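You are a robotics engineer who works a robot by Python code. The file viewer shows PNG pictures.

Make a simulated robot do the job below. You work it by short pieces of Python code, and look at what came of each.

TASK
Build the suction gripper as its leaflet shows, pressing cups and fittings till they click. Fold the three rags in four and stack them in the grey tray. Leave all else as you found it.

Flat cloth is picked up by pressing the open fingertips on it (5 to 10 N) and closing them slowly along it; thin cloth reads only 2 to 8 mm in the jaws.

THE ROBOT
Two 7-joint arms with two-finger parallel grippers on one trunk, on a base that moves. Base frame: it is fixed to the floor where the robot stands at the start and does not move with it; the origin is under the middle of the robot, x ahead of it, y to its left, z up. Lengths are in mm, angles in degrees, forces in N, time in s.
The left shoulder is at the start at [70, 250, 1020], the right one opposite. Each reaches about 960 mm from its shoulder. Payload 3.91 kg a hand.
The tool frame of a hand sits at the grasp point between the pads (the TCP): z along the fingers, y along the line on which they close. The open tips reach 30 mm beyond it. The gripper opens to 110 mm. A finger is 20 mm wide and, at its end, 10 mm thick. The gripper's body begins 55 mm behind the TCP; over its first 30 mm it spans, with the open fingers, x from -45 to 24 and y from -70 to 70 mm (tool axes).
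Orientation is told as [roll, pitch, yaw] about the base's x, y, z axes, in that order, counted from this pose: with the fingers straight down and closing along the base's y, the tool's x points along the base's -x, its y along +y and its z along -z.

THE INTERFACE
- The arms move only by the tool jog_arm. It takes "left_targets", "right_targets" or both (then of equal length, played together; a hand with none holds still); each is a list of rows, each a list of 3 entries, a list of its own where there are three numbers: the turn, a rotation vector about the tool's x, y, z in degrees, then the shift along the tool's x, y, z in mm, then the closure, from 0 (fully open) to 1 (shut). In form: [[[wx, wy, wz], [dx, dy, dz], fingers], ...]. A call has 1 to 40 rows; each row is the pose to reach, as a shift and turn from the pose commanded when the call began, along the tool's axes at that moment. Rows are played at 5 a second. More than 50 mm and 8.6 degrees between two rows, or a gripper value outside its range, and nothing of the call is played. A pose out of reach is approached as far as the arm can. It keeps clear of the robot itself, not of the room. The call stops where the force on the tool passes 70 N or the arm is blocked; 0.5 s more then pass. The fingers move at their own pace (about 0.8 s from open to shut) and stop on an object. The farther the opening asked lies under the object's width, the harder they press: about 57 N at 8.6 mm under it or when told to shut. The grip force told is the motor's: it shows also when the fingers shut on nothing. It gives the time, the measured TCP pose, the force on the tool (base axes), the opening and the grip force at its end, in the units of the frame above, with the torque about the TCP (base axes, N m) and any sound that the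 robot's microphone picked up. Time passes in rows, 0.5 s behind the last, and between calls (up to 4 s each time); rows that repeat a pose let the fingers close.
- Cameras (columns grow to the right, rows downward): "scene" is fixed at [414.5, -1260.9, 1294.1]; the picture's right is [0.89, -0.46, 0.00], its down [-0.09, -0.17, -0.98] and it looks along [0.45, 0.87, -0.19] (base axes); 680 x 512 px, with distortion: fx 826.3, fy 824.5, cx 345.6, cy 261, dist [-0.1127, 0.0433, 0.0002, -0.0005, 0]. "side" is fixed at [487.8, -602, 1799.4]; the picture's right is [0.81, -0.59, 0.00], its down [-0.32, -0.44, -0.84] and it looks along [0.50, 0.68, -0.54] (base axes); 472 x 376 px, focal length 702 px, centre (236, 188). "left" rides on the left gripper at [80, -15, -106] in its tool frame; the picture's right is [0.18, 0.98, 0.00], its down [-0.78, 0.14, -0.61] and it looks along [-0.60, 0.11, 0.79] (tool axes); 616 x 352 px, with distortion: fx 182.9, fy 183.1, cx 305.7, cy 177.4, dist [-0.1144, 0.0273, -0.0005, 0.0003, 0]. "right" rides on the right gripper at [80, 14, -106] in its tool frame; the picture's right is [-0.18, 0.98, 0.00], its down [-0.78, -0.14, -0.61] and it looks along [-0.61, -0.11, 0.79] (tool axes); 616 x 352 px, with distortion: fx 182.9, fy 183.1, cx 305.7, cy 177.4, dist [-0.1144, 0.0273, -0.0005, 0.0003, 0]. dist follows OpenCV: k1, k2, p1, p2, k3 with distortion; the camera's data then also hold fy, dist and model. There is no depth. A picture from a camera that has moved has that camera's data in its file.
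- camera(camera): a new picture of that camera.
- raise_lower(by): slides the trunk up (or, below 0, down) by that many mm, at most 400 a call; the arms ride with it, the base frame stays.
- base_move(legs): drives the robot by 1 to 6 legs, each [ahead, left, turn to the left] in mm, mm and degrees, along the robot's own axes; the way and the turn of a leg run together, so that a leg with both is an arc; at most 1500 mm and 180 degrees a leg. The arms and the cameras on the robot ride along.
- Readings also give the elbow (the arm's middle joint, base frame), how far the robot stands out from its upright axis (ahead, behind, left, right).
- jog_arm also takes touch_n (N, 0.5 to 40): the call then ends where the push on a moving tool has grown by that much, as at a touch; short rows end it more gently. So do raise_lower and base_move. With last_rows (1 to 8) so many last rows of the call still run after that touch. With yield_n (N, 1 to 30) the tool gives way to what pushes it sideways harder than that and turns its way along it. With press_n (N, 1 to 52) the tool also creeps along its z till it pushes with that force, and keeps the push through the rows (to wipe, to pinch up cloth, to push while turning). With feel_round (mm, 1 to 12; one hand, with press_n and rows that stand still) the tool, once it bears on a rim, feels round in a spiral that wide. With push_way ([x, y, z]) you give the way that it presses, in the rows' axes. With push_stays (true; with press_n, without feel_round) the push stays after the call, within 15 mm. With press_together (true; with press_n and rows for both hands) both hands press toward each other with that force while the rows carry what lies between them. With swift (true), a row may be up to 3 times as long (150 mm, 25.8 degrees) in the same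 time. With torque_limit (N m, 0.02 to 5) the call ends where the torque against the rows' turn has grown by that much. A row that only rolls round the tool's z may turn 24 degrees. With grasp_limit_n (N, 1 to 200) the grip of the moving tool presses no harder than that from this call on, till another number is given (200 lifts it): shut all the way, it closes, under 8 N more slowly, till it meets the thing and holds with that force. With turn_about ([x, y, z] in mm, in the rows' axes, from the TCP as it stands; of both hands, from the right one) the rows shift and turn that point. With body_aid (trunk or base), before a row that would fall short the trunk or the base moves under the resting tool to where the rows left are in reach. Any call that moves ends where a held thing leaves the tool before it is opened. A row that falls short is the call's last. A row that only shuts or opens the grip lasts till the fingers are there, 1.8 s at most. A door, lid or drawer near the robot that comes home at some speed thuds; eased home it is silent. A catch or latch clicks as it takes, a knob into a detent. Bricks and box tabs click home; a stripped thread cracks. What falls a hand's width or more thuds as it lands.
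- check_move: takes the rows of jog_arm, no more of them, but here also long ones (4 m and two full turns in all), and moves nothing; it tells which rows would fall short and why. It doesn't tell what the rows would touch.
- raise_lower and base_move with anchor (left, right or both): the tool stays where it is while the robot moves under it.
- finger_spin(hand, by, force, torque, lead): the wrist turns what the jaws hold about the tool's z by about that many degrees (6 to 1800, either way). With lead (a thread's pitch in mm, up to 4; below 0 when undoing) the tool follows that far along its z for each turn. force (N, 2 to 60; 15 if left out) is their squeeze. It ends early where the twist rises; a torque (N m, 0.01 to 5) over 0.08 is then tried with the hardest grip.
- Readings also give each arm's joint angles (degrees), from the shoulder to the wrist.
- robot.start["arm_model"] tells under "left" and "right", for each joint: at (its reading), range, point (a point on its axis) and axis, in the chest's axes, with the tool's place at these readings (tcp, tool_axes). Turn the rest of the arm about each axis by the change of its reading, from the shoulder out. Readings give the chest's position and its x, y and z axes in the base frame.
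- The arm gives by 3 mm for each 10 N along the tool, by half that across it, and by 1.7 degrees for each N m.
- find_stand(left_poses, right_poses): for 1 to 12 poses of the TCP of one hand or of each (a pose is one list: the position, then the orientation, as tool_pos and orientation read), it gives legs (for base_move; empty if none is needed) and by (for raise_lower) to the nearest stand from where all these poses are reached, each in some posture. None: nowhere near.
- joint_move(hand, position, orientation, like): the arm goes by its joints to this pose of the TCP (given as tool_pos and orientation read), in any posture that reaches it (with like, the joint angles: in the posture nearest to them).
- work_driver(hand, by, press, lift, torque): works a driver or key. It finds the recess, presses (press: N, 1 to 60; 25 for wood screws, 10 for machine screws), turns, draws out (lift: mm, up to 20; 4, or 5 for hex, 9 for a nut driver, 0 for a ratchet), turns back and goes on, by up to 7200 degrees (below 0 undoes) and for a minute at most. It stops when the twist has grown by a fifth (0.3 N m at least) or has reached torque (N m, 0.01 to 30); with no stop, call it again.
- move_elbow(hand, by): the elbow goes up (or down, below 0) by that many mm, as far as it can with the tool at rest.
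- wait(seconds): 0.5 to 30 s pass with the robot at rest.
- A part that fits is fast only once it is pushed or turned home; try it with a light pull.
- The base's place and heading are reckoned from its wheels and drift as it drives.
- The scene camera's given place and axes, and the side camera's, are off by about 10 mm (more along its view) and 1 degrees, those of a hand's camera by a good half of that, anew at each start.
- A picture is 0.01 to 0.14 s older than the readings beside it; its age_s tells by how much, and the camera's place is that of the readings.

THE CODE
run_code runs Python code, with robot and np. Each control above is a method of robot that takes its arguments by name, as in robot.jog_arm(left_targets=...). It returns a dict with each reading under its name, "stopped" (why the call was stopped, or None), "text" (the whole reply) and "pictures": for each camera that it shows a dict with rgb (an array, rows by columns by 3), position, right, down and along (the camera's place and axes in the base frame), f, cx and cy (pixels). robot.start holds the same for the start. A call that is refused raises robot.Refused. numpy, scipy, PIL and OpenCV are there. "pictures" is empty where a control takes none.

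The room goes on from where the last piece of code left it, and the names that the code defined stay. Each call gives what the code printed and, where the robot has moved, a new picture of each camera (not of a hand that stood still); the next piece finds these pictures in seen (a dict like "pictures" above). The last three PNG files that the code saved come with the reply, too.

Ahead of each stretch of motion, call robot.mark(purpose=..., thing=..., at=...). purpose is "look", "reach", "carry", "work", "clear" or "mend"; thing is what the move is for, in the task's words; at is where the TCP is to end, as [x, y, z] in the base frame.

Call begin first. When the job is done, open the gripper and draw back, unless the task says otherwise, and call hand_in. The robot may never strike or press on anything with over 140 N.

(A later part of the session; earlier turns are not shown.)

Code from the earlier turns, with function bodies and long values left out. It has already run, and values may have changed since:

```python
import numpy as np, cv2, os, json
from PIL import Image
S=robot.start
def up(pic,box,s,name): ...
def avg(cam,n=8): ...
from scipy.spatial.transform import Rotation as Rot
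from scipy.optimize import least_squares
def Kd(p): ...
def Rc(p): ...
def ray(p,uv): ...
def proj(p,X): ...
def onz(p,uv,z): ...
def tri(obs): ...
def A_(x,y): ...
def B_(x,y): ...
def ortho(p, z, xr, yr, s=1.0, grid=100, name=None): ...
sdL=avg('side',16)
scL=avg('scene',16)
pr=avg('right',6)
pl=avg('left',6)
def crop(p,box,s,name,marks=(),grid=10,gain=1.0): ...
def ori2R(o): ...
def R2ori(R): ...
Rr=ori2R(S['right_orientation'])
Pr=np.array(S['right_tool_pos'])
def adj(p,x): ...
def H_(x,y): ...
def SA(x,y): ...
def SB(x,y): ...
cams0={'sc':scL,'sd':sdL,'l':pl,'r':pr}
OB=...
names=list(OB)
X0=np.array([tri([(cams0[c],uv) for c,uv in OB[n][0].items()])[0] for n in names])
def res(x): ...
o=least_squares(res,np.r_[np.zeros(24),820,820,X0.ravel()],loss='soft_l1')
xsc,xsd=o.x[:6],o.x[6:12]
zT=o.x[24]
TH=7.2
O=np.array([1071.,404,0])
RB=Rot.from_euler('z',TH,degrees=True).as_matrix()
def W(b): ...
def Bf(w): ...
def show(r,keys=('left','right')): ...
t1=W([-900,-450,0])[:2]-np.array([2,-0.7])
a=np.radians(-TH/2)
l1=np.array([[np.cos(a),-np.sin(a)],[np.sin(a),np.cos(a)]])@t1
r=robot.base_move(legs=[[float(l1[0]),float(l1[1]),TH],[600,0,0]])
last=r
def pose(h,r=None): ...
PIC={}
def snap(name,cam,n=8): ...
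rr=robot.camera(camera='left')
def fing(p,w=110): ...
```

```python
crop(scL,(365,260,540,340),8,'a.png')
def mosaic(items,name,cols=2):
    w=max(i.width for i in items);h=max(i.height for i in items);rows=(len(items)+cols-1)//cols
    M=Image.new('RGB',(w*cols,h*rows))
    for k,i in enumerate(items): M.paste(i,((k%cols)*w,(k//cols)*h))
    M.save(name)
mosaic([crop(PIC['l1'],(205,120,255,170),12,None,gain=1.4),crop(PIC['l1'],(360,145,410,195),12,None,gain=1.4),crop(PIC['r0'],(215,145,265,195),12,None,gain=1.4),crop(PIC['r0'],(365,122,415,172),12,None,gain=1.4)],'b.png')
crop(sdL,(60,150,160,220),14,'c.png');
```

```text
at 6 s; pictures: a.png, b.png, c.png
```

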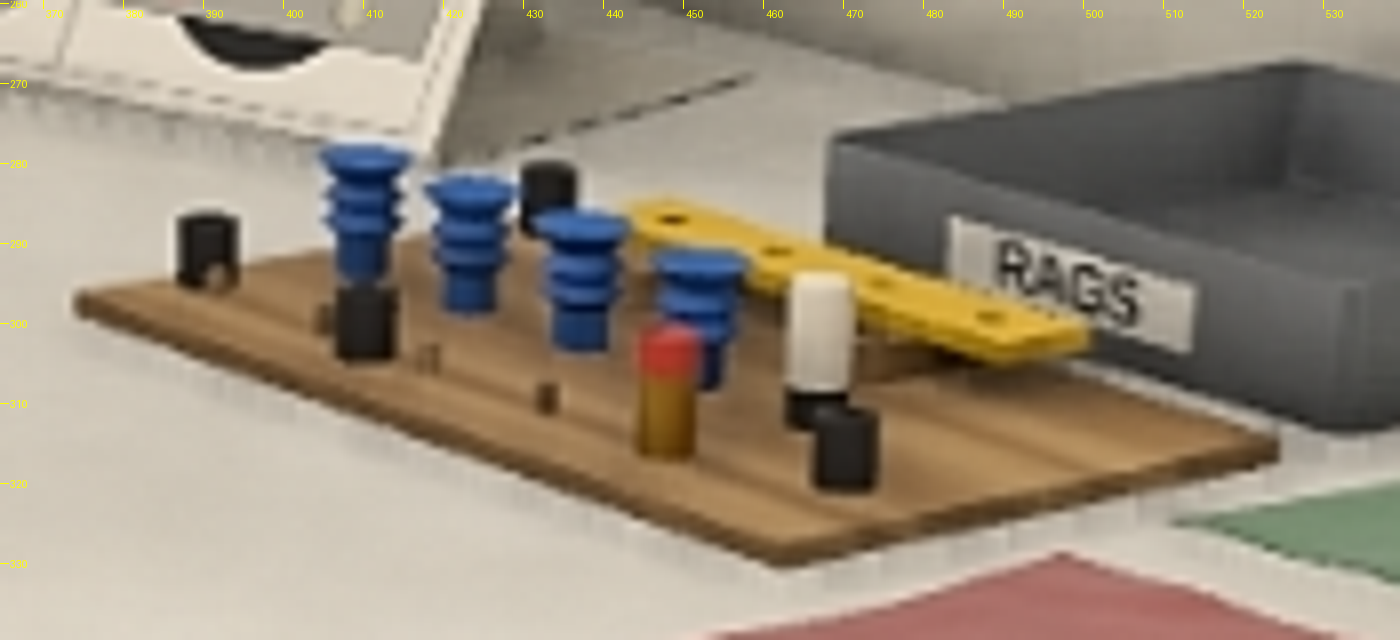

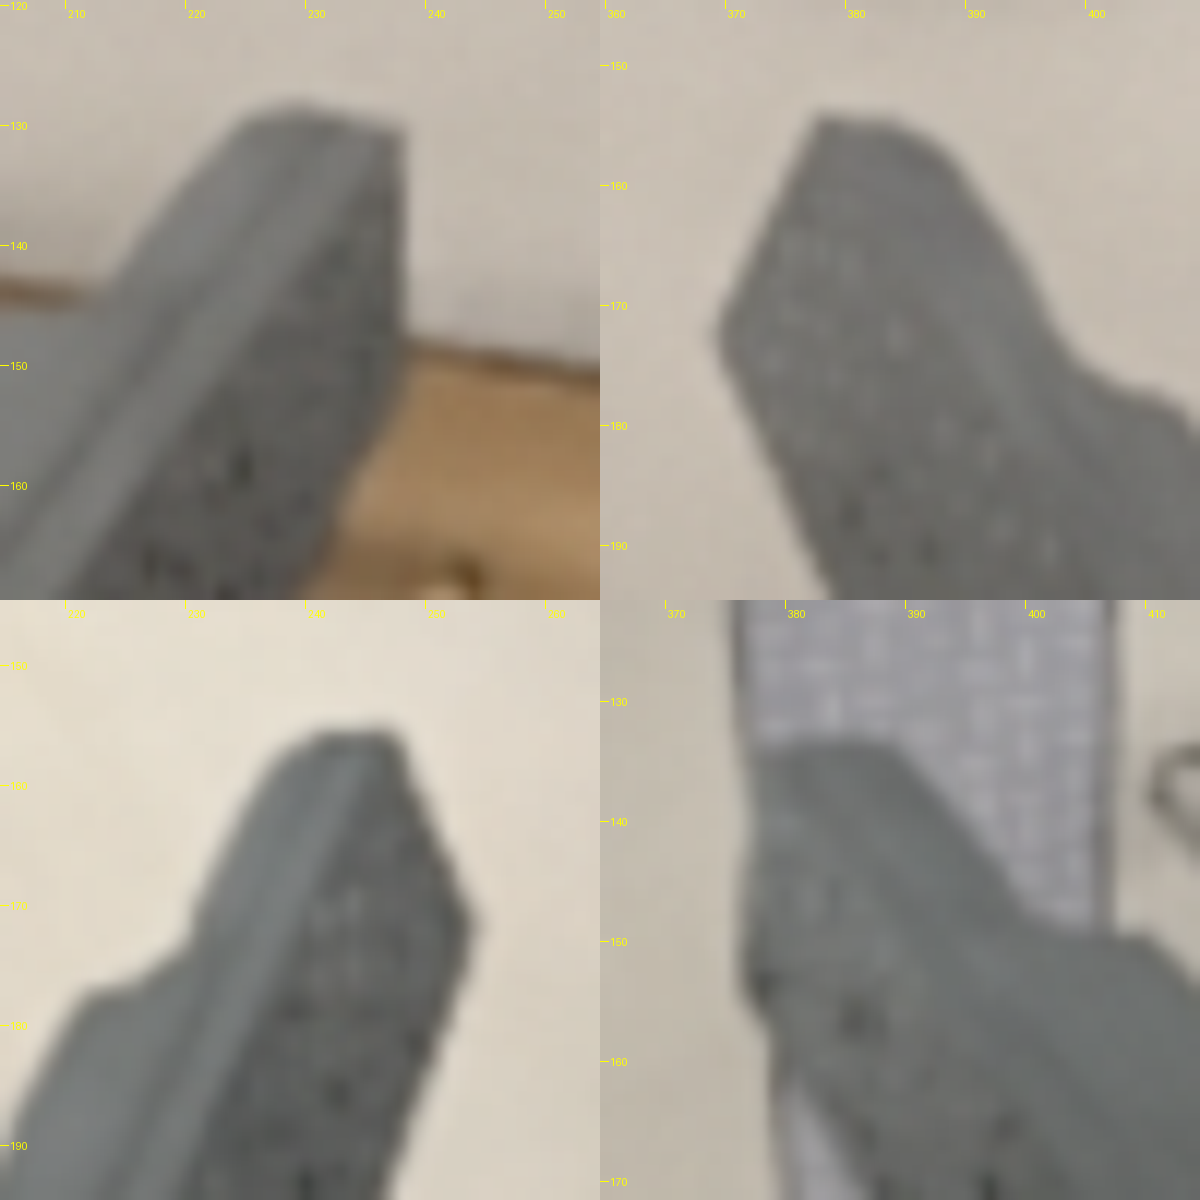

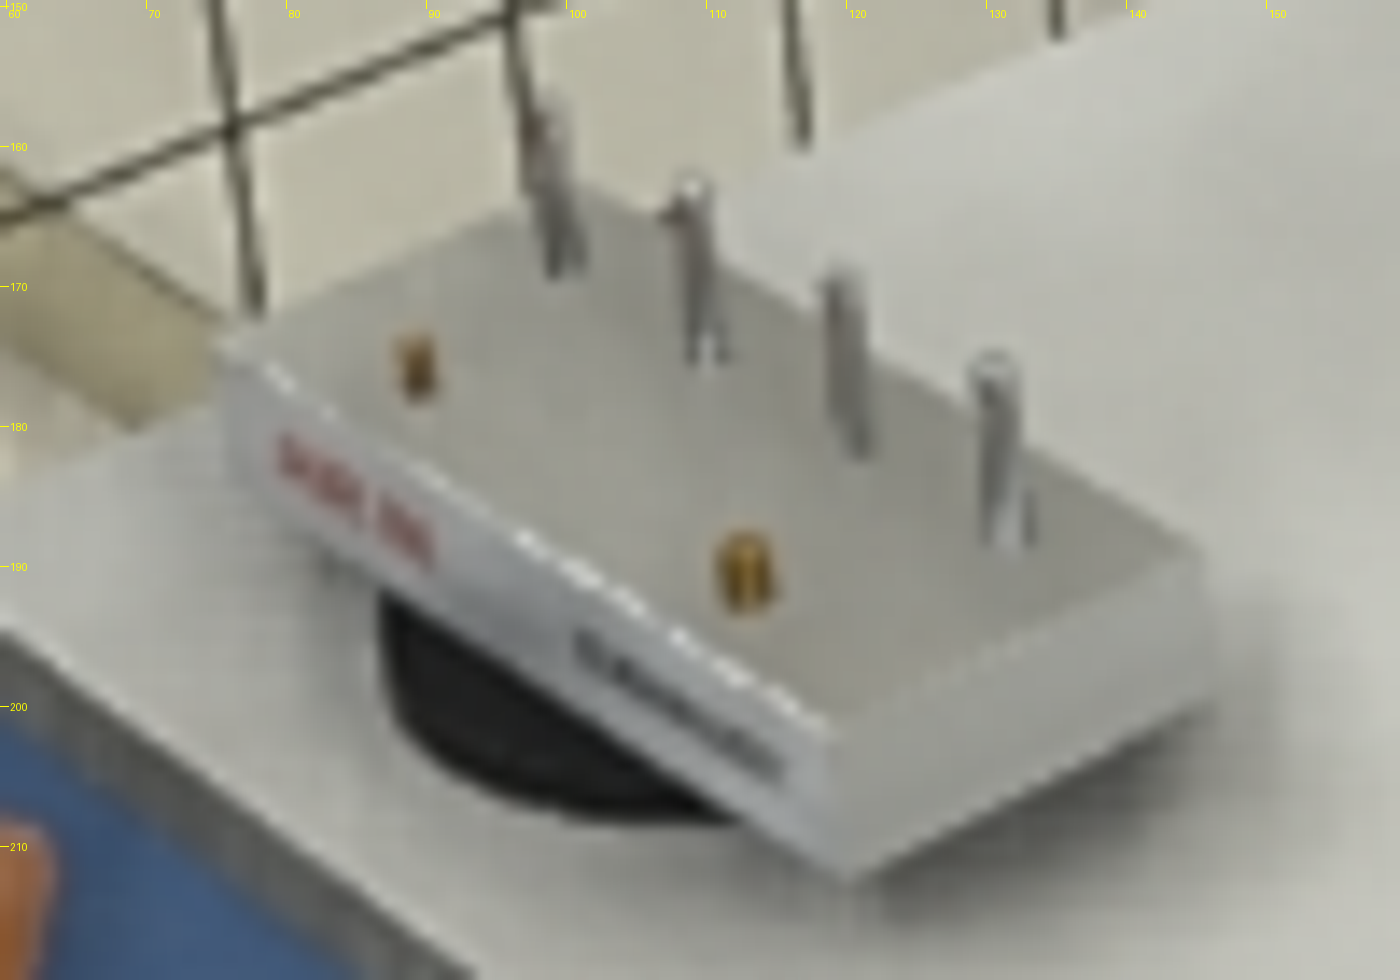

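```python
def C_(x0,y0,s): return lambda x,y:((x+.5)/s-.5+x0,(y+.5)/s-.5+y0)
PIC['sd0']=sdL;sdL['cam']='side';PIC['sc0']=scL;scL['cam']='scene'
MOUNT={'left':(np.array([80.2,-14.5,-106.5]),Rc({'right':[.1783,.984,0.0003],'down':[-.775,.1407,-.6161],'along':[-.6063,.1097,.7877]})),
       'right':(np.array([79.6,14.1,-106.7]),Rc({'right':[-.178,.984,0],'down':[-.775,-.1402,-.6163],'along':[-.6066,-.1095,.7875]}))}
CAL={c:np.zeros(6) for c in('left','right','side','scene')}
def mount(h,x=None):
    x=CAL[h] if x is None else x
    t,R=MOUNT[h]; return t+x[3:6],Rot.from_rotvec(np.radians(x[:3])).as_matrix()@R
def camq(p,x=None,e=None,tool=False):
    c=p['cam']; x=CAL[c] if x is None else x
    if c in('side','scene'): return adj(p,x)
    t,R=mount(c,x); q=dict(p)
    tp,tR=(np.zeros(3),np.eye(3)) if tool else (p['tp'],p['tR'])
    if e is not None: tp=tp+e[3:6]; tR=Rot.from_rotvec(np.radians(e[:3])).as_matrix()@tR
    q['position']=tp+tR@t; q['right'],q['down'],q['along']=(tR@R).T; return q
L1=C_(80,90,4);R1=C_(180,100,3.6);D0=C_(260,170,5);E0=C_(365,260,8);D1=C_(300,190,6);D2=C_(60,150,14)
OBS={
'redBL':({'sd0':D0(799,686),'sc0':E0(1064,551),'l1':L1(88,291),'r1':R1(655,324)},'T'),
'greenFL':({'sd0':D0(847,626),'sc0':E0(1168,521),'l1':L1(154,372)},'T'),
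'redFR':({'sc0':B_(1095,590),'r1':(83.5,33)},'T'),
'purple c':({'sd0':A_(592,759),'sc0':B_(692,404)},'T'),'purple c2':({'sd0':A_(651,699),'sc0':B_(754,386),'l1':(301,88)},'T'),
'purple c3':({'sd0':A_(393,631),'l1':(510.5,40.5)},'T'),
'wcorner':({'sd0':SB(318,60),'sc0':SA(1262,182)},'T'),
'blue corner':({'sd0':SB(1072,657),'sc0':B_(590,395)},'T'),'brown c':({'sd0':SB(985,668),'sc0':B_(557,397)},'T'),'brown near':({'sd0':SB(340,1036),'sc0':SA(997,611)},'T'),
'bFL':({'sd0':D0(90,387),'sc0':E0(75,293),'l1':L1(863,273)},'Bd'),'bFR':({'sd0':D0(636,713),'sc0':E0(783,543),'l1':L1(67,159)},'Bd'),'bBR':({'sd0':D0(884,516),'sc0':E0(1280,437)},'Bd'),
'sBL':({'sd0':D0(352,224),'sc0':E0(548,168),'r1':R1(1260,400)},'S'),
'sFL':({'sd0':D0(167,330),'sc0':E0(208,219),'r1':R1(1525,182),'l1':L1(806,374)},'S'),
'sM':({'sd0':D0(298,426),'sc0':E0(366,291),'r1':R1(1243,199)},'S'),
'sR':({'sd0':D0(651,586),'sc0':E0(846,415),'l1':L1(155,302)},'S'),
'red':({'sd0':D0(531,528),'sc0':E0(669,332),'l1':L1(234,299),'r1':R1(960,269)},None),
'white':({'sd0':D0(611,455),'sc0':E0(821,279),'l1':L1(265,419)},None),
'c1':({'sd0':D0(261,269),'sc0':E0(364,155),'r1':R1(1415,310)},'C'),'c2':({'sd0':D0(344,315),'sc0':E0(471,187),'r1':R1(1269,325)},'C'),
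'c3':({'sd0':D0(431,361),'sc0':E0(582,222),'r1':R1(1149,343)},'C'),'c4':({'sd0':D0(519,410),'sc0':E0(700,261),'r1':R1(1042,360)},'C'),
'h1':({'sd0':D0(450,290),'sc0':E0(674,219),'r1':R1(1136,409)},'H'),'h2':({'sd0':D0(527,331),'sc0':E0(775,250),'r1':R1(1053,419)},'H'),
'h3':({'sd0':D0(605,374),'sc0':E0(880,283)},'H'),'h4':({'sd0':D0(689,417),'sc0':E0(990,317)},'H'),
'leaf TR':({'sd0':A_(885,224),'sc0':B_(998,100)},None),'leaf TL':({'sd0':A_(525,140),'sc0':B_(739,77)},None),
'tray FL':({'sd0':A_(953,554),'sc0':B_(1030,323)},'Y'),'tray BL':({'sd0':A_(1082,473),'sc0':B_(1163,303)},'Y'),'tray FR':({'sd0':A_(1150,659),'sc0':B_(1174,364)},'Y'),
'pin4':({'sd0':D2(995,368),'sc0':B_(548,252)},'P'),'pin1':({'sd0':D2(545,105),'sc0':B_(497,236)},'P'),
'shelf':({'sd0':A_(201,285),'sc0':B_(447,56)},None),
}
FING={'left':[((10,-55,30),(238.0,130.0)),((-10,-55,30),(238.6,151.5)),((10,55,30),(377.6,154.0)),((-10,55,30),(369.0,172.3))],
      'right':[((10,-55,30),(247.6,155.2)),((-10,-55,30),(254.3,171.8)),((10,55,30),(377.0,134.0)),((-10,55,30),(376.0,153.5))]}
# points fixed to a tool, seen by a fixed camera: (picture of that hand, tool point, fixed picture, pixel)
TOOLOBS=[('r1',(0,60,30),'sd1',D1(523,700)),('r1',(0,-60,30),'sd1',D1(852,905))]
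def BA(OBS,verbose=True):
    names=list(OBS); cams=list(CAL); pics=sorted({k for o in OBS.values() for k in o[0] if PIC[k]['cam'] in MOUNT}); planes=sorted({o[1] for o in OBS.values() if o[1]})
    X0=np.array([tri([(camq(PIC[c]),uv) for c,uv in OBS[n][0].items()])[0] for n in names])
    z0=[np.mean([X0[i,2] for i,n in enumerate(names) if OBS[n][1]==k]) for k in planes]
    n1=24;n2=n1+6*len(pics);n3=n2+len(planes)
    def res(x,rep=False):
        cal={c:x[6*i:6*i+6] for i,c in enumerate(cams)}; E={k:x[n1+6*i:n1+6*i+6] for i,k in enumerate(pics)}
        Q={k:camq(PIC[k],cal[PIC[k]['cam']],E.get(k)) for k in set(pics)|{'sd0','sc0','sd1'}|{k for o in OBS.values() for k in o[0]}|{t[2] for t in TOOLOBS}}
        X=x[n3:].reshape(-1,3);r=[]
        for k,q in Q.items():
            idx=[i for i,n in enumerate(names) if k in OBS[n][0]]
            if not idx: continue
            d=proj(q,X[idx])-np.array([OBS[names[i]][0][k] for i in idx]); r+=list(d.ravel()/0.4)
            if rep: print(k,{names[i]:np.round(e,1).tolist() for i,e in zip(idx,d) if np.abs(e).max()>0.7})
        for n,P in zip(names,X):
            if OBS[n][1]: r.append((P[2]-x[n2+planes.index(OBS[n][1])])/(1.0 if OBS[n][1]=='T' else .3))
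        for h in FING:
            q=camq(PIC[h[0]+'1'],cal[h],tool=True); d=proj(q,[a for a,b in FING[h]])-[b for a,b in FING[h]]; r+=list(d.ravel()/0.5)
            if rep: print(h,'fing',d.ravel())
        for k,tp_,f,uv in TOOLOBS:
            e=E[k]; P=PIC[k]['tp']+e[3:]+Rot.from_rotvec(np.radians(e[:3])).as_matrix()@PIC[k]['tR']@np.array(tp_,float)
            d=proj(Q[f],P)-uv; r+=list(d/0.7)
            if rep: print('tool',d)
        for c in cams:
            s=(.5,6) if c in MOUNT else (.8,10); r+=list(cal[c][:3]/s[0])+list(cal[c][3:]/s[1])
        for k in pics: r+=list(E[k][:3]/.3)+list(E[k][3:]/2.)
        return np.array(r)
    o=least_squares(res,np.r_[np.concatenate([CAL[c] for c in cams]),np.zeros(n2-n1),z0,X0.ravel()],loss='soft_l1',x_scale='jac',max_nfev=40)
    x=o.x
    for i,c in enumerate(cams): CAL[c]=x[6*i:6*i+6].copy()
    PT={n:P for n,P in zip(names,x[n3:].reshape(-1,3))}
    E={k:x[n1+6*i:n1+6*i+6] for i,k in enumerate(pics)}
    if verbose:
        print('cost',o.cost); res(x,True); print(CAL); print(E); print(dict(zip(planes,np.round(x[n2:n3],1))))
        for n in names: print(n,Bf(PT[n]))
    return PT,E
CAL['side']=xsd.copy();CAL['scene']=xsc.copy()
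PT,EE=BA(OBS)
```

```text
cost 52.82120868421066
sc0 {'purple c2': [-0.9, 0.1], 'tray FR': [-1.5, 0.4]}
l1 {}
sd0 {'bFL': [-0.2, -0.8], 'sM': [0.7, 0.3], 'white': [0.1, 0.9], 'tray FR': [1.2, -0.3]}
r1 {'red': [0.4, 0.8], 'h1': [0.1, -0.7]}
left fing [ 0.02 -0.7   0.07  0.99  0.34 -0.64 -0.49  0.72]
right fing [-0.07 -1.13  0.97  0.45 -0.31 -0.67 -0.42  0.71]
tool [-0.01 -0.68]
tool [-0.09 -1.54]
{'left': array([ 0.03,  0.25, -0.42, -9.1 , -1.21, 10.59]), 'right': array([-0.1 , -0.17, -0.04,  1.33, -5.21,  0.69]), 'side': array([ 0.01, -0.24,  0.08, -4.18,  9.03,  0.57]), 'scene': array([-1.02, -0.03,  0.53,  4.38, -3.66,  0.13])}
{'l1': array([-0.03,  0.13,  0.16,  2.59, -0.91, -2.33]), 'r1': array([ 0.1 ,  0.01,  0.01, -2.62,  0.75,  2.24])}
{'Bd': np.float64(805.3), 'C': np.float64(842.3), 'H': np.float64(824.5), 'P': np.float64(880.0), 'S': np.float64(826.1), 'T': np.float64(799.0), 'Y': np.float64(843.1)}
redBL [ 327.75 -384.12  799.6 ]
greenFL [ 374.52 -376.62  798.85]
redFR [  53.57 -668.27  798.79]
purple c [ 68.88 -75.48 798.62]
purple c2 [157.12 -52.91 799.02]
purple c3 [ 54.95 174.53 799.12]
wcorner [  7.32 532.67 799.28]
blue corner [ -3.68   2.9  799.43]
brown c [-30.82  20.19 798.66]
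brown near [-291.79   22.04  799.05]
bFL [255.29 -44.3  805.28]
bFR [ 258.25 -351.87  805.33]
bBR [ 441.46 -350.93  805.36]
sBL [419.97 -62.46 826.06]
sFL [291.2  -59.57 826.19]
sM [ 280.89 -149.97  825.94]
sR [ 305.36 -322.24  826.06]
red [ 285.87 -272.74  838.81]
white [ 339.08 -273.47  848.1 ]
c1 [340.58 -70.75 842.37]
c2 [ 340.55 -121.64  842.35]
c3 [ 341.69 -171.7   842.33]
c4 [ 342.43 -220.53  842.29]
h1 [ 414.25 -127.89  824.46]
h2 [ 413.91 -173.29  824.46]
h3 [ 413.61 -217.99  824.45]
h4 [ 414.71 -263.04  824.44]
leaf TR [ 596.78   77.54 1062.81]
leaf TL [ 485.17  477.1  1061.66]
tray FL [ 468.94 -132.31  843.11]
tray BL [ 673.82 -133.81  843.05]
tray FR [ 467.67 -344.49  843.1 ]
pin4 [123.67 338.39 880.05]
pin1 [118.69 470.05 880.  ]
shelf [ -17.01  306.6  1122.96]
at 6 s; pictures: none, as the robot has not moved
```

```python
q=camq(PIC['sd0'])
for z in (843,846,849): print(z,Bf(onz(q,[D2(835,735),D2(1200,548),D2(222,347),D2(1008,540),D2(562,272),D2(748,600),D2(420,395)],z)))
for z in (815,818,821): print(z,Bf(onz(q,[D2(850,882),D2(1208,700)],z)))
def Rtool(yaw=0,tilt=0,roll=0):
    # yaw relative to the bench; tilt>0: fingers point away from the camera's side (camera side down)
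    return RB@Rot.from_euler('z',yaw,degrees=True).as_matrix()@Rot.from_euler('y',-tilt,degrees=True).as_matrix()@Rot.from_euler('x',roll,degrees=True).as_matrix()@np.diag([-1.,1,-1])
CMD={h:pose(h) for h in('left','right')}; GR={'left':0.,'right':0.}
def row(h,P,R,g,base=None):
    P0,R0=base or CMD[h]
    return [[float(v) for v in Rot.from_matrix(R0.T@R).as_rotvec(degrees=True)],[float(v) for v in R0.T@(P-P0)],float(np.clip(g,0,1))]
Rg=Rtool(90,32); print(RB.T@Rg)
c=robot.check_move(left_targets=[row('left',W([120,200,990]),Rtool(90,32),0),row('left',W([100,370,855]),Rg,0)])
print(c)
```

```text
843 [[ 65.05 309.13 843.  ]
 [147.97 313.69 843.  ]
 [ 57.78 492.45 843.  ]
 [124.45 339.4  843.  ]
 [118.88 471.83 843.  ]
 [ 78.98 355.04 843.  ]
 [ 75.08 453.19 843.  ]]
846 [[ 62.63 305.29 846.  ]
 [145.29 309.84 846.  ]
 [ 55.38 488.03 846.  ]
 [121.84 335.46 846.  ]
 [116.29 467.49 846.  ]
 [ 76.52 351.06 846.  ]
 [ 72.62 448.9  846.  ]]
849 [[ 60.2  301.45 849.  ]
 [142.6  305.98 849.  ]
 [ 52.98 483.62 849.  ]
 [119.23 331.53 849.  ]
 [113.7  463.14 849.  ]
 [ 74.05 347.08 849.  ]
 [ 70.17 444.61 849.  ]]
815 [[ 62.51 305.24 815.  ]
 [143.29 308.24 815.  ]]
818 [[ 60.17 301.52 818.  ]
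 [140.69 304.51 818.  ]]
821 [[ 57.82 297.8  821.  ]
 [138.1  300.78 821.  ]]
[[-0.   -1.    0.  ]
 [-0.85  0.    0.53]
 [-0.53  0.   -0.85]]
{'stopped': None, 'text': 'every row is in reach', 'every row is in reach': '', 'pictures': {}}
at 6 s; pictures: scene, side
```

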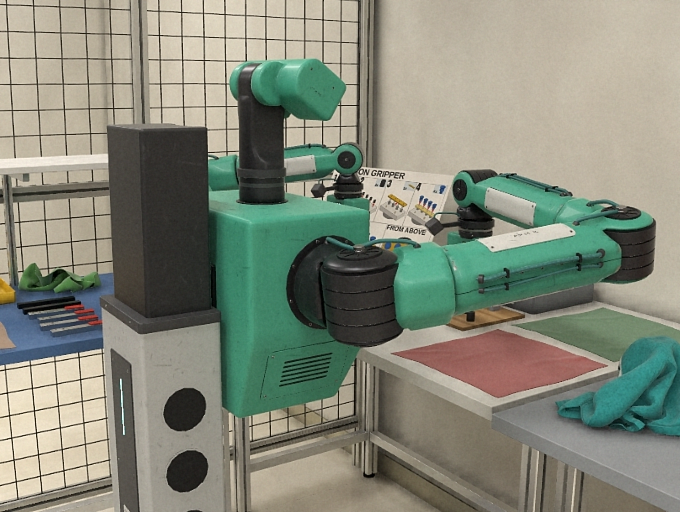

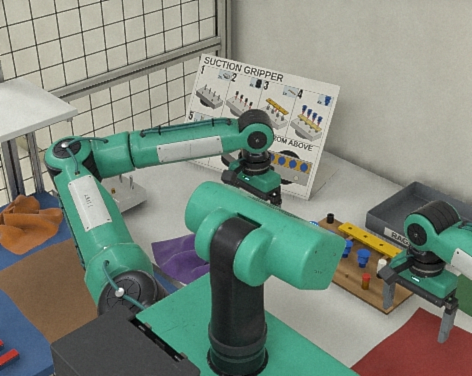

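```python
from scipy.spatial.transform import Slerp
def dense(h,wps,blend=40,start=None):
    P0,R0=start or CMD[h]
    Ps=[P0]+[np.array(w[0],float) for w in wps]; Rs=[R0]; gs=[GR[h]]
    for w in wps:
        Rs.append(Rs[-1] if len(w)<2 or w[1] is None else w[1]); gs.append(gs[-1] if len(w)<3 or w[2] is None else w[2])
    rv=[Rot.from_matrix(Rs[i].T@Rs[i+1]).magnitude()*57.3 for i in range(len(wps))]
    L=np.array([max(np.linalg.norm(Ps[i+1]-Ps[i]),rv[i]*5.6,abs(gs[i+1]-gs[i])*60,1e-3) for i in range(len(wps))]); s=np.r_[0,np.cumsum(L)]
    sl=Slerp(s,Rot.from_matrix(np.array(Rs))); Ps=np.array(Ps)
    bl=np.broadcast_to(blend,len(wps)-1) if len(wps)>1 else []
    def f(t):
        P=np.array([np.interp(t,s,Ps[:,k]) for k in range(3)])
        for i in range(1,len(s)-1):
            b=min(bl[i-1],L[i-1]/2,L[i]/2)
            if b>0 and abs(t-s[i])<b:
                a=(t-s[i]+b)/(2*b); A=Ps[i]+(Ps[i-1]-Ps[i])*b/L[i-1]; Cc=Ps[i]+(Ps[i+1]-Ps[i])*b/L[i]
                P=(1-a)**2*A+2*a*(1-a)*Ps[i]+a*a*Cc
        return P,sl(np.clip(t,0,s[-1])).as_matrix(),float(np.interp(t,s,gs))
    return f,s[-1]
def prof(n,ease=True):
    if not ease or n<3: return np.arange(1,n+1)/n
    w=np.minimum(1,np.minimum((np.arange(n)+1)/2.2,(n-np.arange(n))/2.6)); return np.cumsum(w)/w.sum()
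def plan(spec,step=40,blend=40,ease=True,n=None):
    F={h:dense(h,w,blend) for h,w in spec.items()}; Lm=max(v[1] for v in F.values())
    if n is None:
        n=1
        while np.diff(np.r_[0,prof(n,ease)]).max()*Lm>step: n+=1
    return {h:[f(a*L) for a in prof(n,ease)] for h,(f,L) in F.items()}
LOG=[]
def play(pl,hold=0,**kw):
    global last
    pl={h:list(v)+[v[-1]]*hold for h,v in pl.items()}
    n=len(next(iter(pl.values())))
    for k in range(0,n,40):
        args={h+'_targets':[row(h,*p) for p in v[k:k+40]] for h,v in pl.items()}
        r=robot.jog_arm(**args,**kw); last=r; LOG.append(r['text'])
        for h,v in pl.items():
            e=v[k:k+40][-1]; GR[h]=e[2]
            CMD[h]=(e[0].copy(),e[1].copy()) if not(r['stopped'] or 'press_n' in kw or 'yield_n' in kw) else pose(h)
        if r['stopped']: break
    ex=[l for l in r['text'].split('\n') if not l.startswith(('left_','right_','time','trunk tr','robot x','stands','chest'))]
    if ex: print(ex)
    show(r,tuple(pl)); return r
def go(h,wps,step=40,blend=40,ease=True,hold=0,n=None,**kw): return play(plan({h:wps},step,blend,ease,n),hold,**kw)
def mark(p,t,at): robot.mark(purpose=p,thing=t,at=[float(v) for v in at])
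def gw(w): return 1-w/110.
Rg=Rtool(92.3,32)
mark('reach','suction gripper body',W([102,372,856]))
r=go('left',[(W([140,120,965]),Rtool(55,15)),(W([105,298,945]),Rg)],step=42,blend=80)
p=snap('l2','left'); crop(p,(150,60,470,240),4.5,'a.png',gain=1.2);
```

```text
["left joints allow a turn about the tool's z of: [260.0, -80.0]"]
t 9.7 stopped None
left B [104.3  296.67 946.7 ] ori [0.3, -32.0, 99.4] F [0.5, -0.1, -0.1] T [0.02, 0.06, 0.04] w 110.0 g 0.1 elbowB [-251.    200.14 1007.9 ] q [119.7, 94.6, -103.7, 98.6, 56.6, -107.0, 86.6]
at 10 s; pictures: scene, left, side, a.png
```

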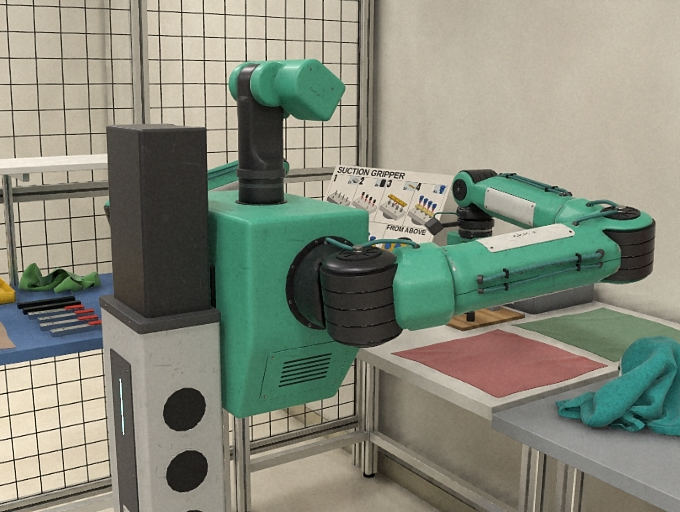

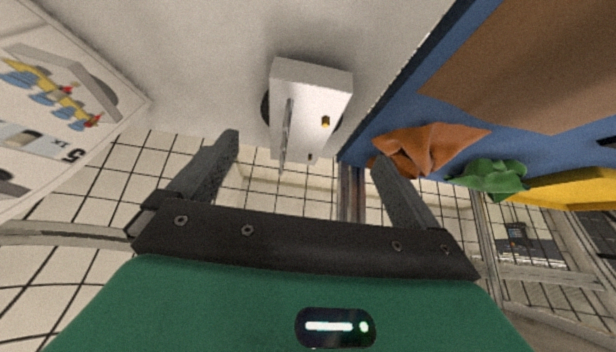

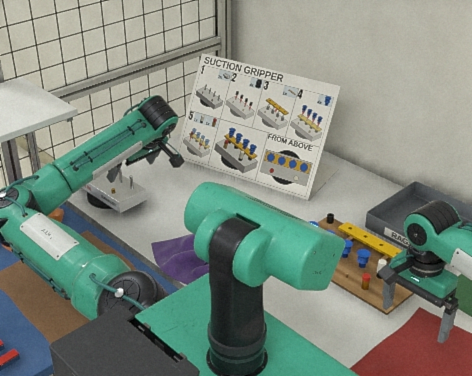

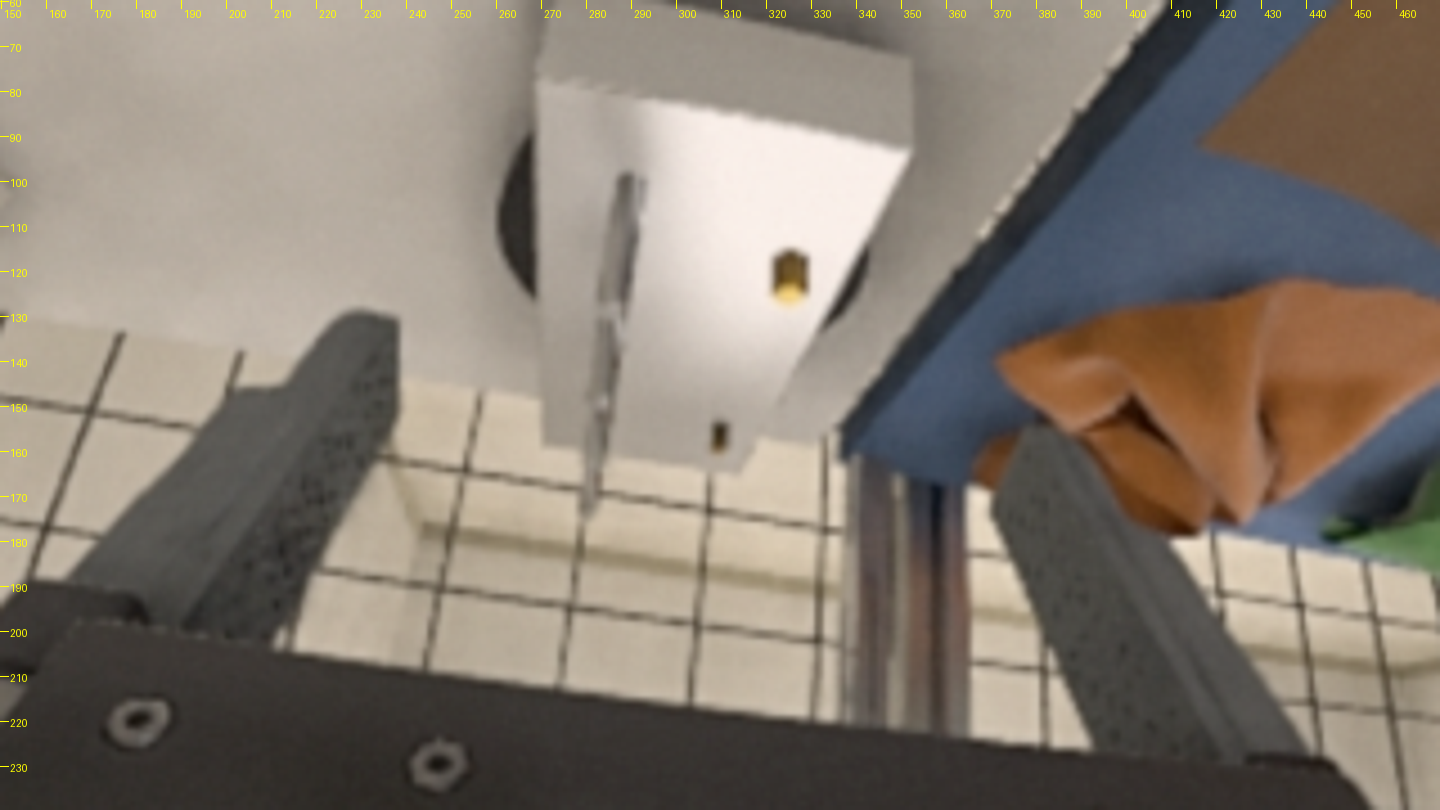

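```python
L2=C_(150,60,4.5)
OBS['yFR']=({'sd0':D2(835,735),'l2':L2(912,152)},'Yb');OBS['yBR']=({'sd0':D2(1200,548),'l2':L2(536,78)},'Yb');OBS['yFL']=({'sd0':D2(222,347),'l2':L2(741,473)},'Yb')
OBS['yFRb']=({'sd0':D2(850,882),'l2':L2(912,58)},None)
OBS['exh']=({'sd0':D2(745,545),'l2':L2(790,292)},None)
OBS['pin1'][0]['l2']=L2(589,514)
OBS['brown c2']=({'sd0':SB(527,300),'l2':L2(1197,145)},'T')
OBS['leaf BL']=({'sd0':A_(458,409),'sc0':B_(666,280),'l2':(151,102)},None)
PT,EE=BA(OBS)
q=camq(PIC['l2']); print(Bf(onz(q,[L2(912,152),L2(536,78),L2(741,473),L2(542,443)],844)))
```

```text
cost 56.29116547350781
sc0 {'purple c2': [-0.9, 0.1], 'tray FR': [-1.6, 0.4]}
l1 {}
sd0 {'sM': [0.8, 0.4], 'white': [0.1, 0.9], 'tray FR': [1.1, -0.3]}
l2 {}
r1 {'red': [0.4, 0.8], 'h1': [0.1, -0.7]}
left fing [ 0.05 -0.6   0.1   1.06  0.24 -0.61 -0.58  0.73]
right fing [-0.05 -1.13  0.98  0.43 -0.35 -0.65 -0.47  0.7 ]
tool [-0.01 -0.87]
tool [-0.16 -1.87]
{'left': array([-0.01,  0.24, -0.42, -8.97, -1.29, 10.52]), 'right': array([-0.14, -0.23, -0.07,  1.52, -5.36,  0.69]), 'side': array([ 0.21, -0.35,  0.17, -6.35,  4.  , -1.92]), 'scene': array([-1.02, -0.06,  0.55,  2.85, -5.29,  1.05])}
{'l1': array([-0.04,  0.13,  0.16,  1.58,  0.06, -1.05]), 'l2': array([-0.02,  0.03,  0.02,  0.62, -0.99, -0.75]), 'r1': array([ 0.12, -0.  ,  0.03, -3.41,  0.96,  3.03])}
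{'Bd': np.float64(806.2), 'C': np.float64(843.2), 'H': np.float64(825.3), 'P': np.float64(879.7), 'S': np.float64(827.0), 'T': np.float64(799.9), 'Y': np.float64(843.9), 'Yb': np.float64(842.4)}
redBL [ 327.17 -383.48  800.5 ]
greenFL [ 373.95 -375.89  799.78]
redFR [  53.15 -667.75  799.46]
purple c [ 67.77 -74.7  799.5 ]
purple c2 [156.28 -51.75 799.89]
purple c3 [ 53.88 176.2  800.04]
wcorner [  6.67 536.71 799.96]
blue corner [ -4.92   3.73 800.3 ]
brown c [-32.13  20.97 799.54]
brown near [-293.69   21.82  799.98]
bFL [254.63 -43.09 806.13]
bFR [ 257.55 -351.24  806.17]
bBR [ 441.3  -349.86  806.21]
sBL [420.   -60.59 827.01]
sFL [290.55 -58.29 827.18]
sM [ 280.24 -148.96  826.9 ]
sR [ 304.71 -321.51  827.02]
red [ 285.21 -272.    839.71]
white [ 338.45 -272.66  849.11]
c1 [340.31 -69.04 843.26]
c2 [ 340.23 -120.19  843.24]
c3 [ 341.33 -170.48  843.22]
c4 [ 342.01 -219.5   843.18]
h1 [ 414.33 -126.17  825.27]
h2 [ 413.94 -171.76  825.28]
h3 [ 413.57 -216.56  825.26]
h4 [ 414.6  -261.77  825.26]
leaf TR [ 598.05   80.72 1064.05]
leaf TL [ 487.87  484.2  1062.48]
tray FL [ 469.33 -130.33  843.9 ]
tray BL [ 675.26 -131.12  843.83]
tray FR [ 467.61 -343.3   843.88]
pin4 [124.34 343.44 879.74]
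pin1 [120.07 476.79 879.65]
shelf [ -18.31  308.72 1124.08]
yFR [ 64.76 314.15 842.44]
yBR [149.14 318.03 842.38]
yFL [ 58.64 498.58 842.35]
yFRb [ 64.53 313.06 812.41]
exh [ 79.42 358.49 853.77]
brown c2 [-26.48 322.07 800.28]
leaf BL [348.95 445.24 803.36]
[[ 64.53 314.65 844.  ]
 [148.61 318.26 844.  ]
 [ 58.95 497.15 844.  ]
 [143.11 500.92 844.  ]]
at 10 s; pictures: none, as the robot has not moved
```

```python
Rg=Rtool(92.1,27)
r=go('left',[(W([105,360,912]),Rg),(W([104.3,393.4,849]),Rg)],step=28,blend=30)
p=snap('l3','left'); crop(p,(150,0,470,240),4,'a.png',gain=1.2);
```

```text
["left joints allow a turn about the tool's z of: [250.0, -90.0]"]
t 11.5 stopped None
left B [105.11 380.43 872.6 ] ori [4.1, -26.9, 98.5] F [1.0, -16.6, 43.0] T [-0.65, 2.55, 0.94] w 110.0 g 0.0 elbowB [-236.1   199.16 1015.1 ] q [111.4, 92.3, -107.4, 79.7, 61.6, -92.2, 78.2]
at 11 s; pictures: scene, right, left, side, a.png
```

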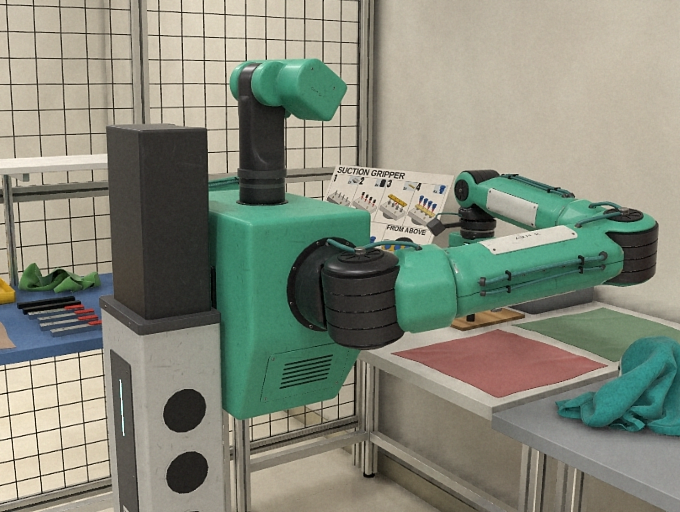

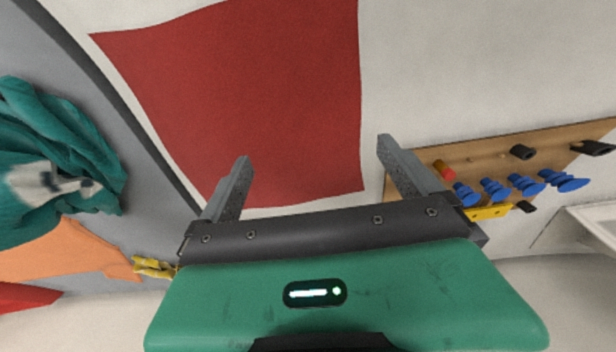

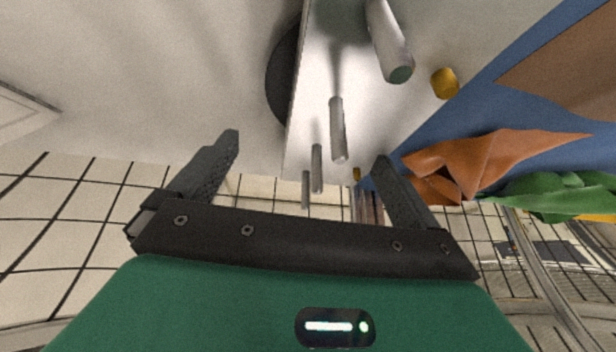

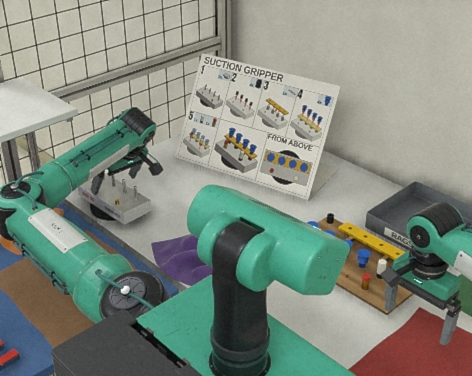

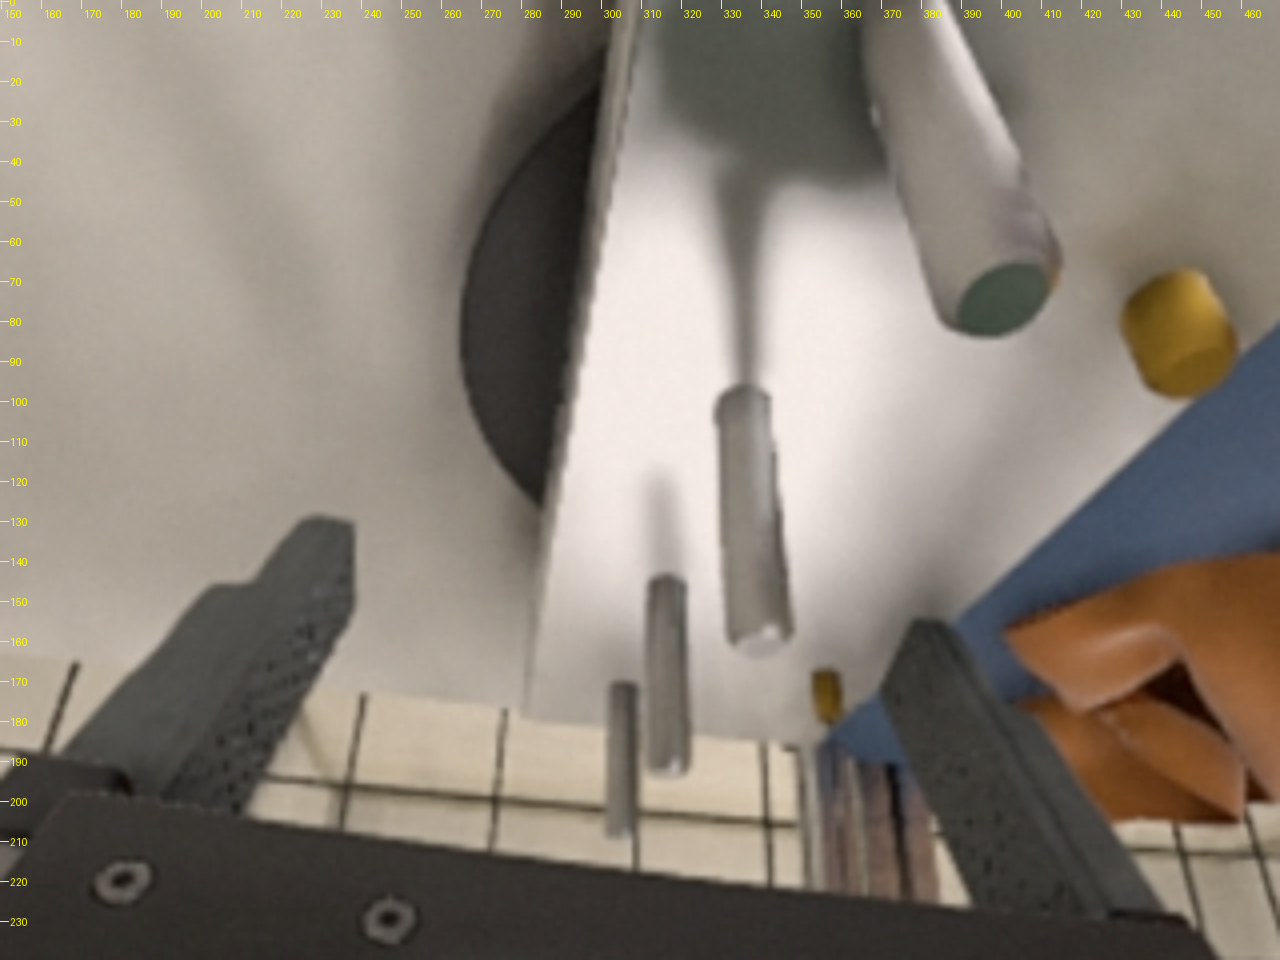

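```python
print(LOG[-1])
snap('sd3','side')
mosaic([crop(PIC['sd0'],(50,110,190,240),5.5,None),crop(PIC['sd3'],(50,110,190,240),5.5,None)],'a.png')
q=camq(PIC['l3'])
cs=np.array([[64.76,314.15,842.4],[149.14,318,842.4],[143,502,842.4],[58.6,498.6,842.4],[64.76,314.15,842.4]])
def seg(P,n=20): return np.concatenate([np.linspace(P[i],P[i+1],n) for i in range(len(P)-1)])
mk=[proj(q,W(seg(np.array([[148,350,842.4],[143,502,842.4],[58.6,498.6,842.4],[64,350,842.4]]))))]+[proj(q,W([[124.3-1.42*k,343.4+44.45*k,842.4],[124.3-1.42*k,343.4+44.45*k,880]])) for k in range(4)]
crop(PIC['l3'],(0,0,616,352),2.5,'b.png',mk,grid=20);
L3=C_(150,0,4)
print(Bf(onz(q,[L3(1003,298),L3(762,636),L3(670,768),L3(620,832)],880)))
print(Bf(onz(q,[L3(742,402),L3(666,582),L3(624,686)],842.4)))
```

```text
time: 11.5
left_tool_pos: [1127.6, 794.6, 872.6]
left_orientation: [4.1, -26.9, 98.5]
left_wrist_force: [1.0, -16.6, 43.0]
left_torque: [-0.65, 2.55, 0.94]
left_width: 110.0
left_grip_force: 0.0
left_joint angles: [111.4, 92.3, -107.4, 79.7, 61.6, -92.2, 78.2]
left_elbow: [811.8, 572.0, 1015.1]
right_tool_pos: [1317.3, -24.7, 919.3]
right_orientation: [0.3, 0.1, 7.2]
right_wrist_force: [-0.1, -0.2, -0.5]
right_torque: [0.02, -0.02, 0.0]
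right_width: 110.0
right_grip_force: 0.0
right_joint angles: [97.5, 19.8, -84.9, 104.4, 98.8, -95.6, 85.4]
right_elbow: [1313.1, -389.0, 1070.9]
left joints allow a turn about the tool's z of: [250.0, -90.0]
trunk travel left (down, up): [-455.0, 485.0]
robot x, y, heading: [820.6, -80.1, 7.4]
stands out: [540.0, 290.0, 860.0, 440.0]
chest position: [821.5, -87.2, 1018.8]
chest axes: [[0.9918, 0.128, -0.0008], [-0.128, 0.9918, 0.0051], [0.0014, -0.0049, 1.0]]
[[ 99.88 298.31 880.  ]
 [ 98.86 343.6  880.  ]
 [ 97.23 388.88 880.  ]
 [ 96.81 431.12 880.  ]]
[[ 99.61 342.43 842.4 ]
 [ 98.2  387.45 842.4 ]
 [ 96.33 432.7  842.4 ]]
at 11 s; pictures: a.png, b.png
```

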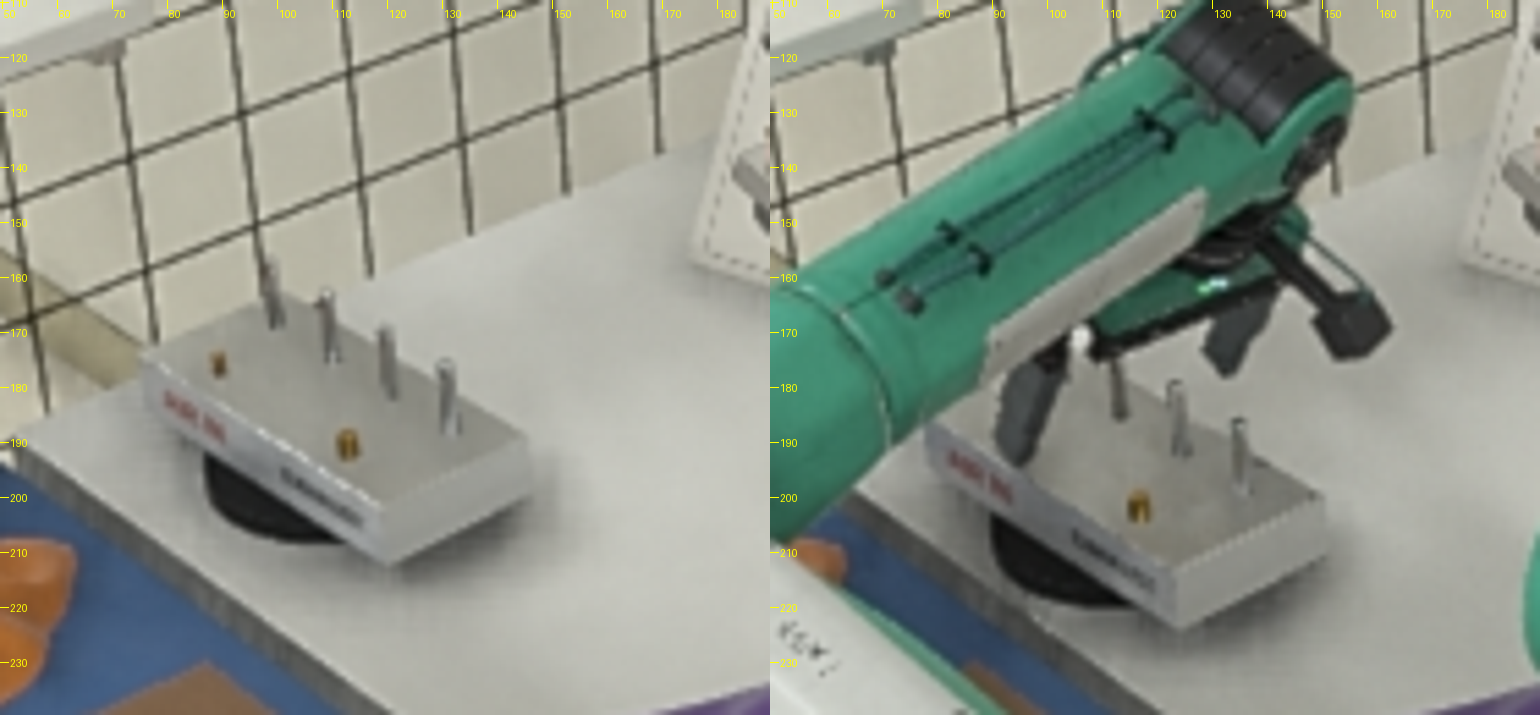

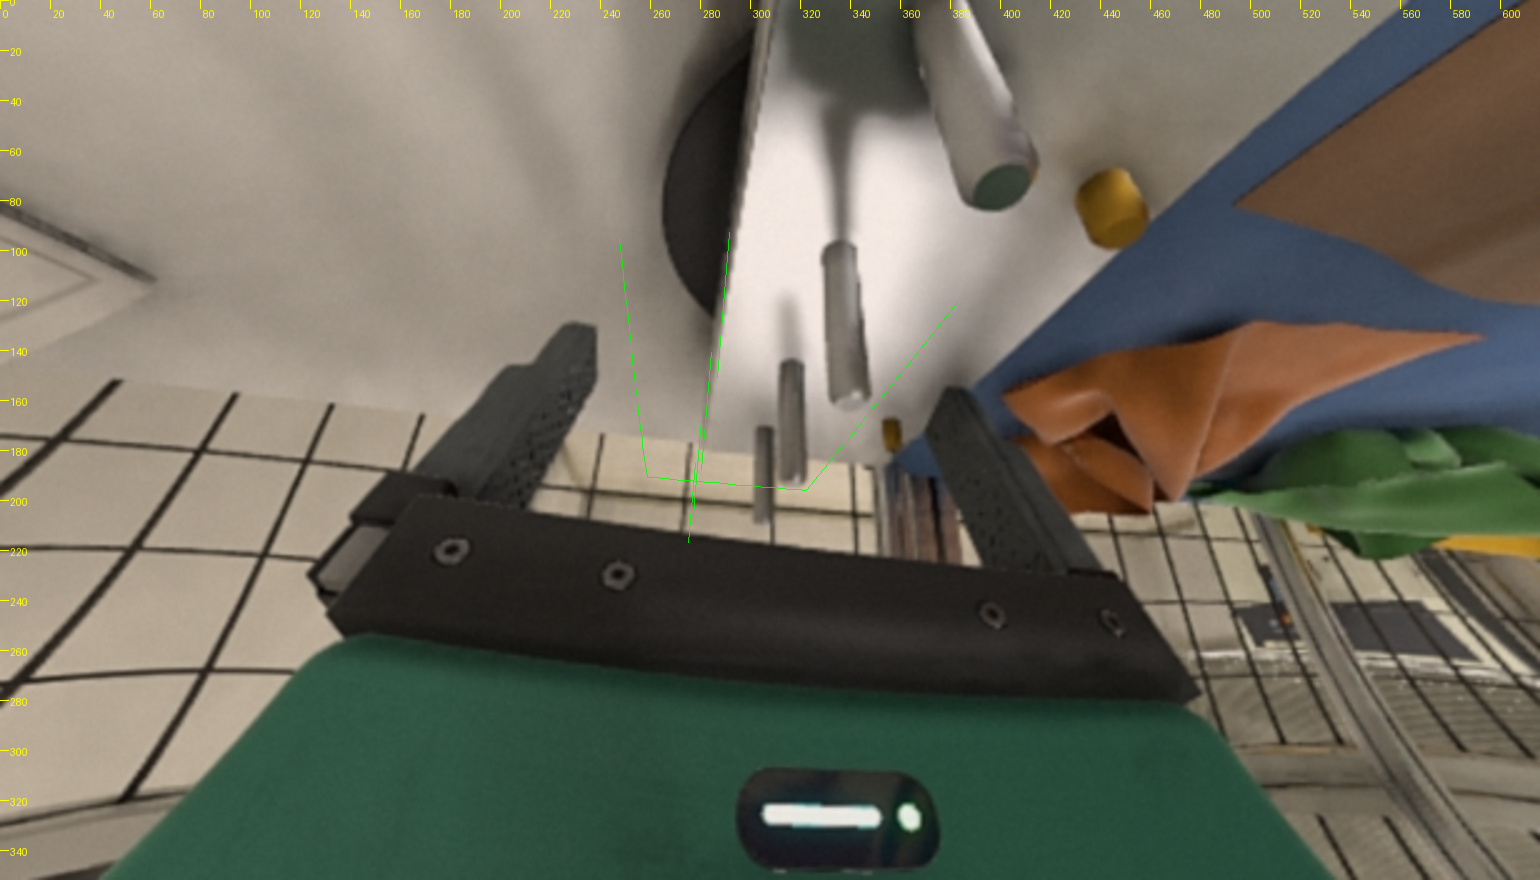

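```python
q=camq(PIC['sd3']); M3=C_(50,110,5.5)
print(Bf(onz(q,[M3(1178-770,571),M3(1326-770,496)],842.4)))
mark('mend','suction gripper body',W([80,333,882]))
r=go('left',[(W([104,368,896]),Rg),(W([80.5,331,885]),Rg)],step=22,blend=15)
p=snap('l4','left'); q=camq(p)
mk=[proj(q,W([[99.9-1.3*k,298.3+44.6*k,842.4],[99.9-1.3*k,298.3+44.6*k,880]])) for k in range(4)]
crop(p,(150,0,470,240),4,'a.png',mk,gain=1.2);
```

```text
[[ 44.83 265.96 842.4 ]
 [127.86 269.01 842.4 ]]
["left joints allow a turn about the tool's z of: [250.0, -90.0]"]
t 13.0 stopped None
left B [ 79.42 329.44 886.7 ] ori [0.1, -27.0, 99.2] F [0.2, -0.4, -0.1] T [0.05, 0.03, 0.02] w 110.0 g 0.1 elbowB [-281.64  196.95  990.8 ] q [118.0, 99.7, -107.2, 95.6, 59.0, -98.7, 83.4]
at 13 s; pictures: scene, right, left, side, a.png
```

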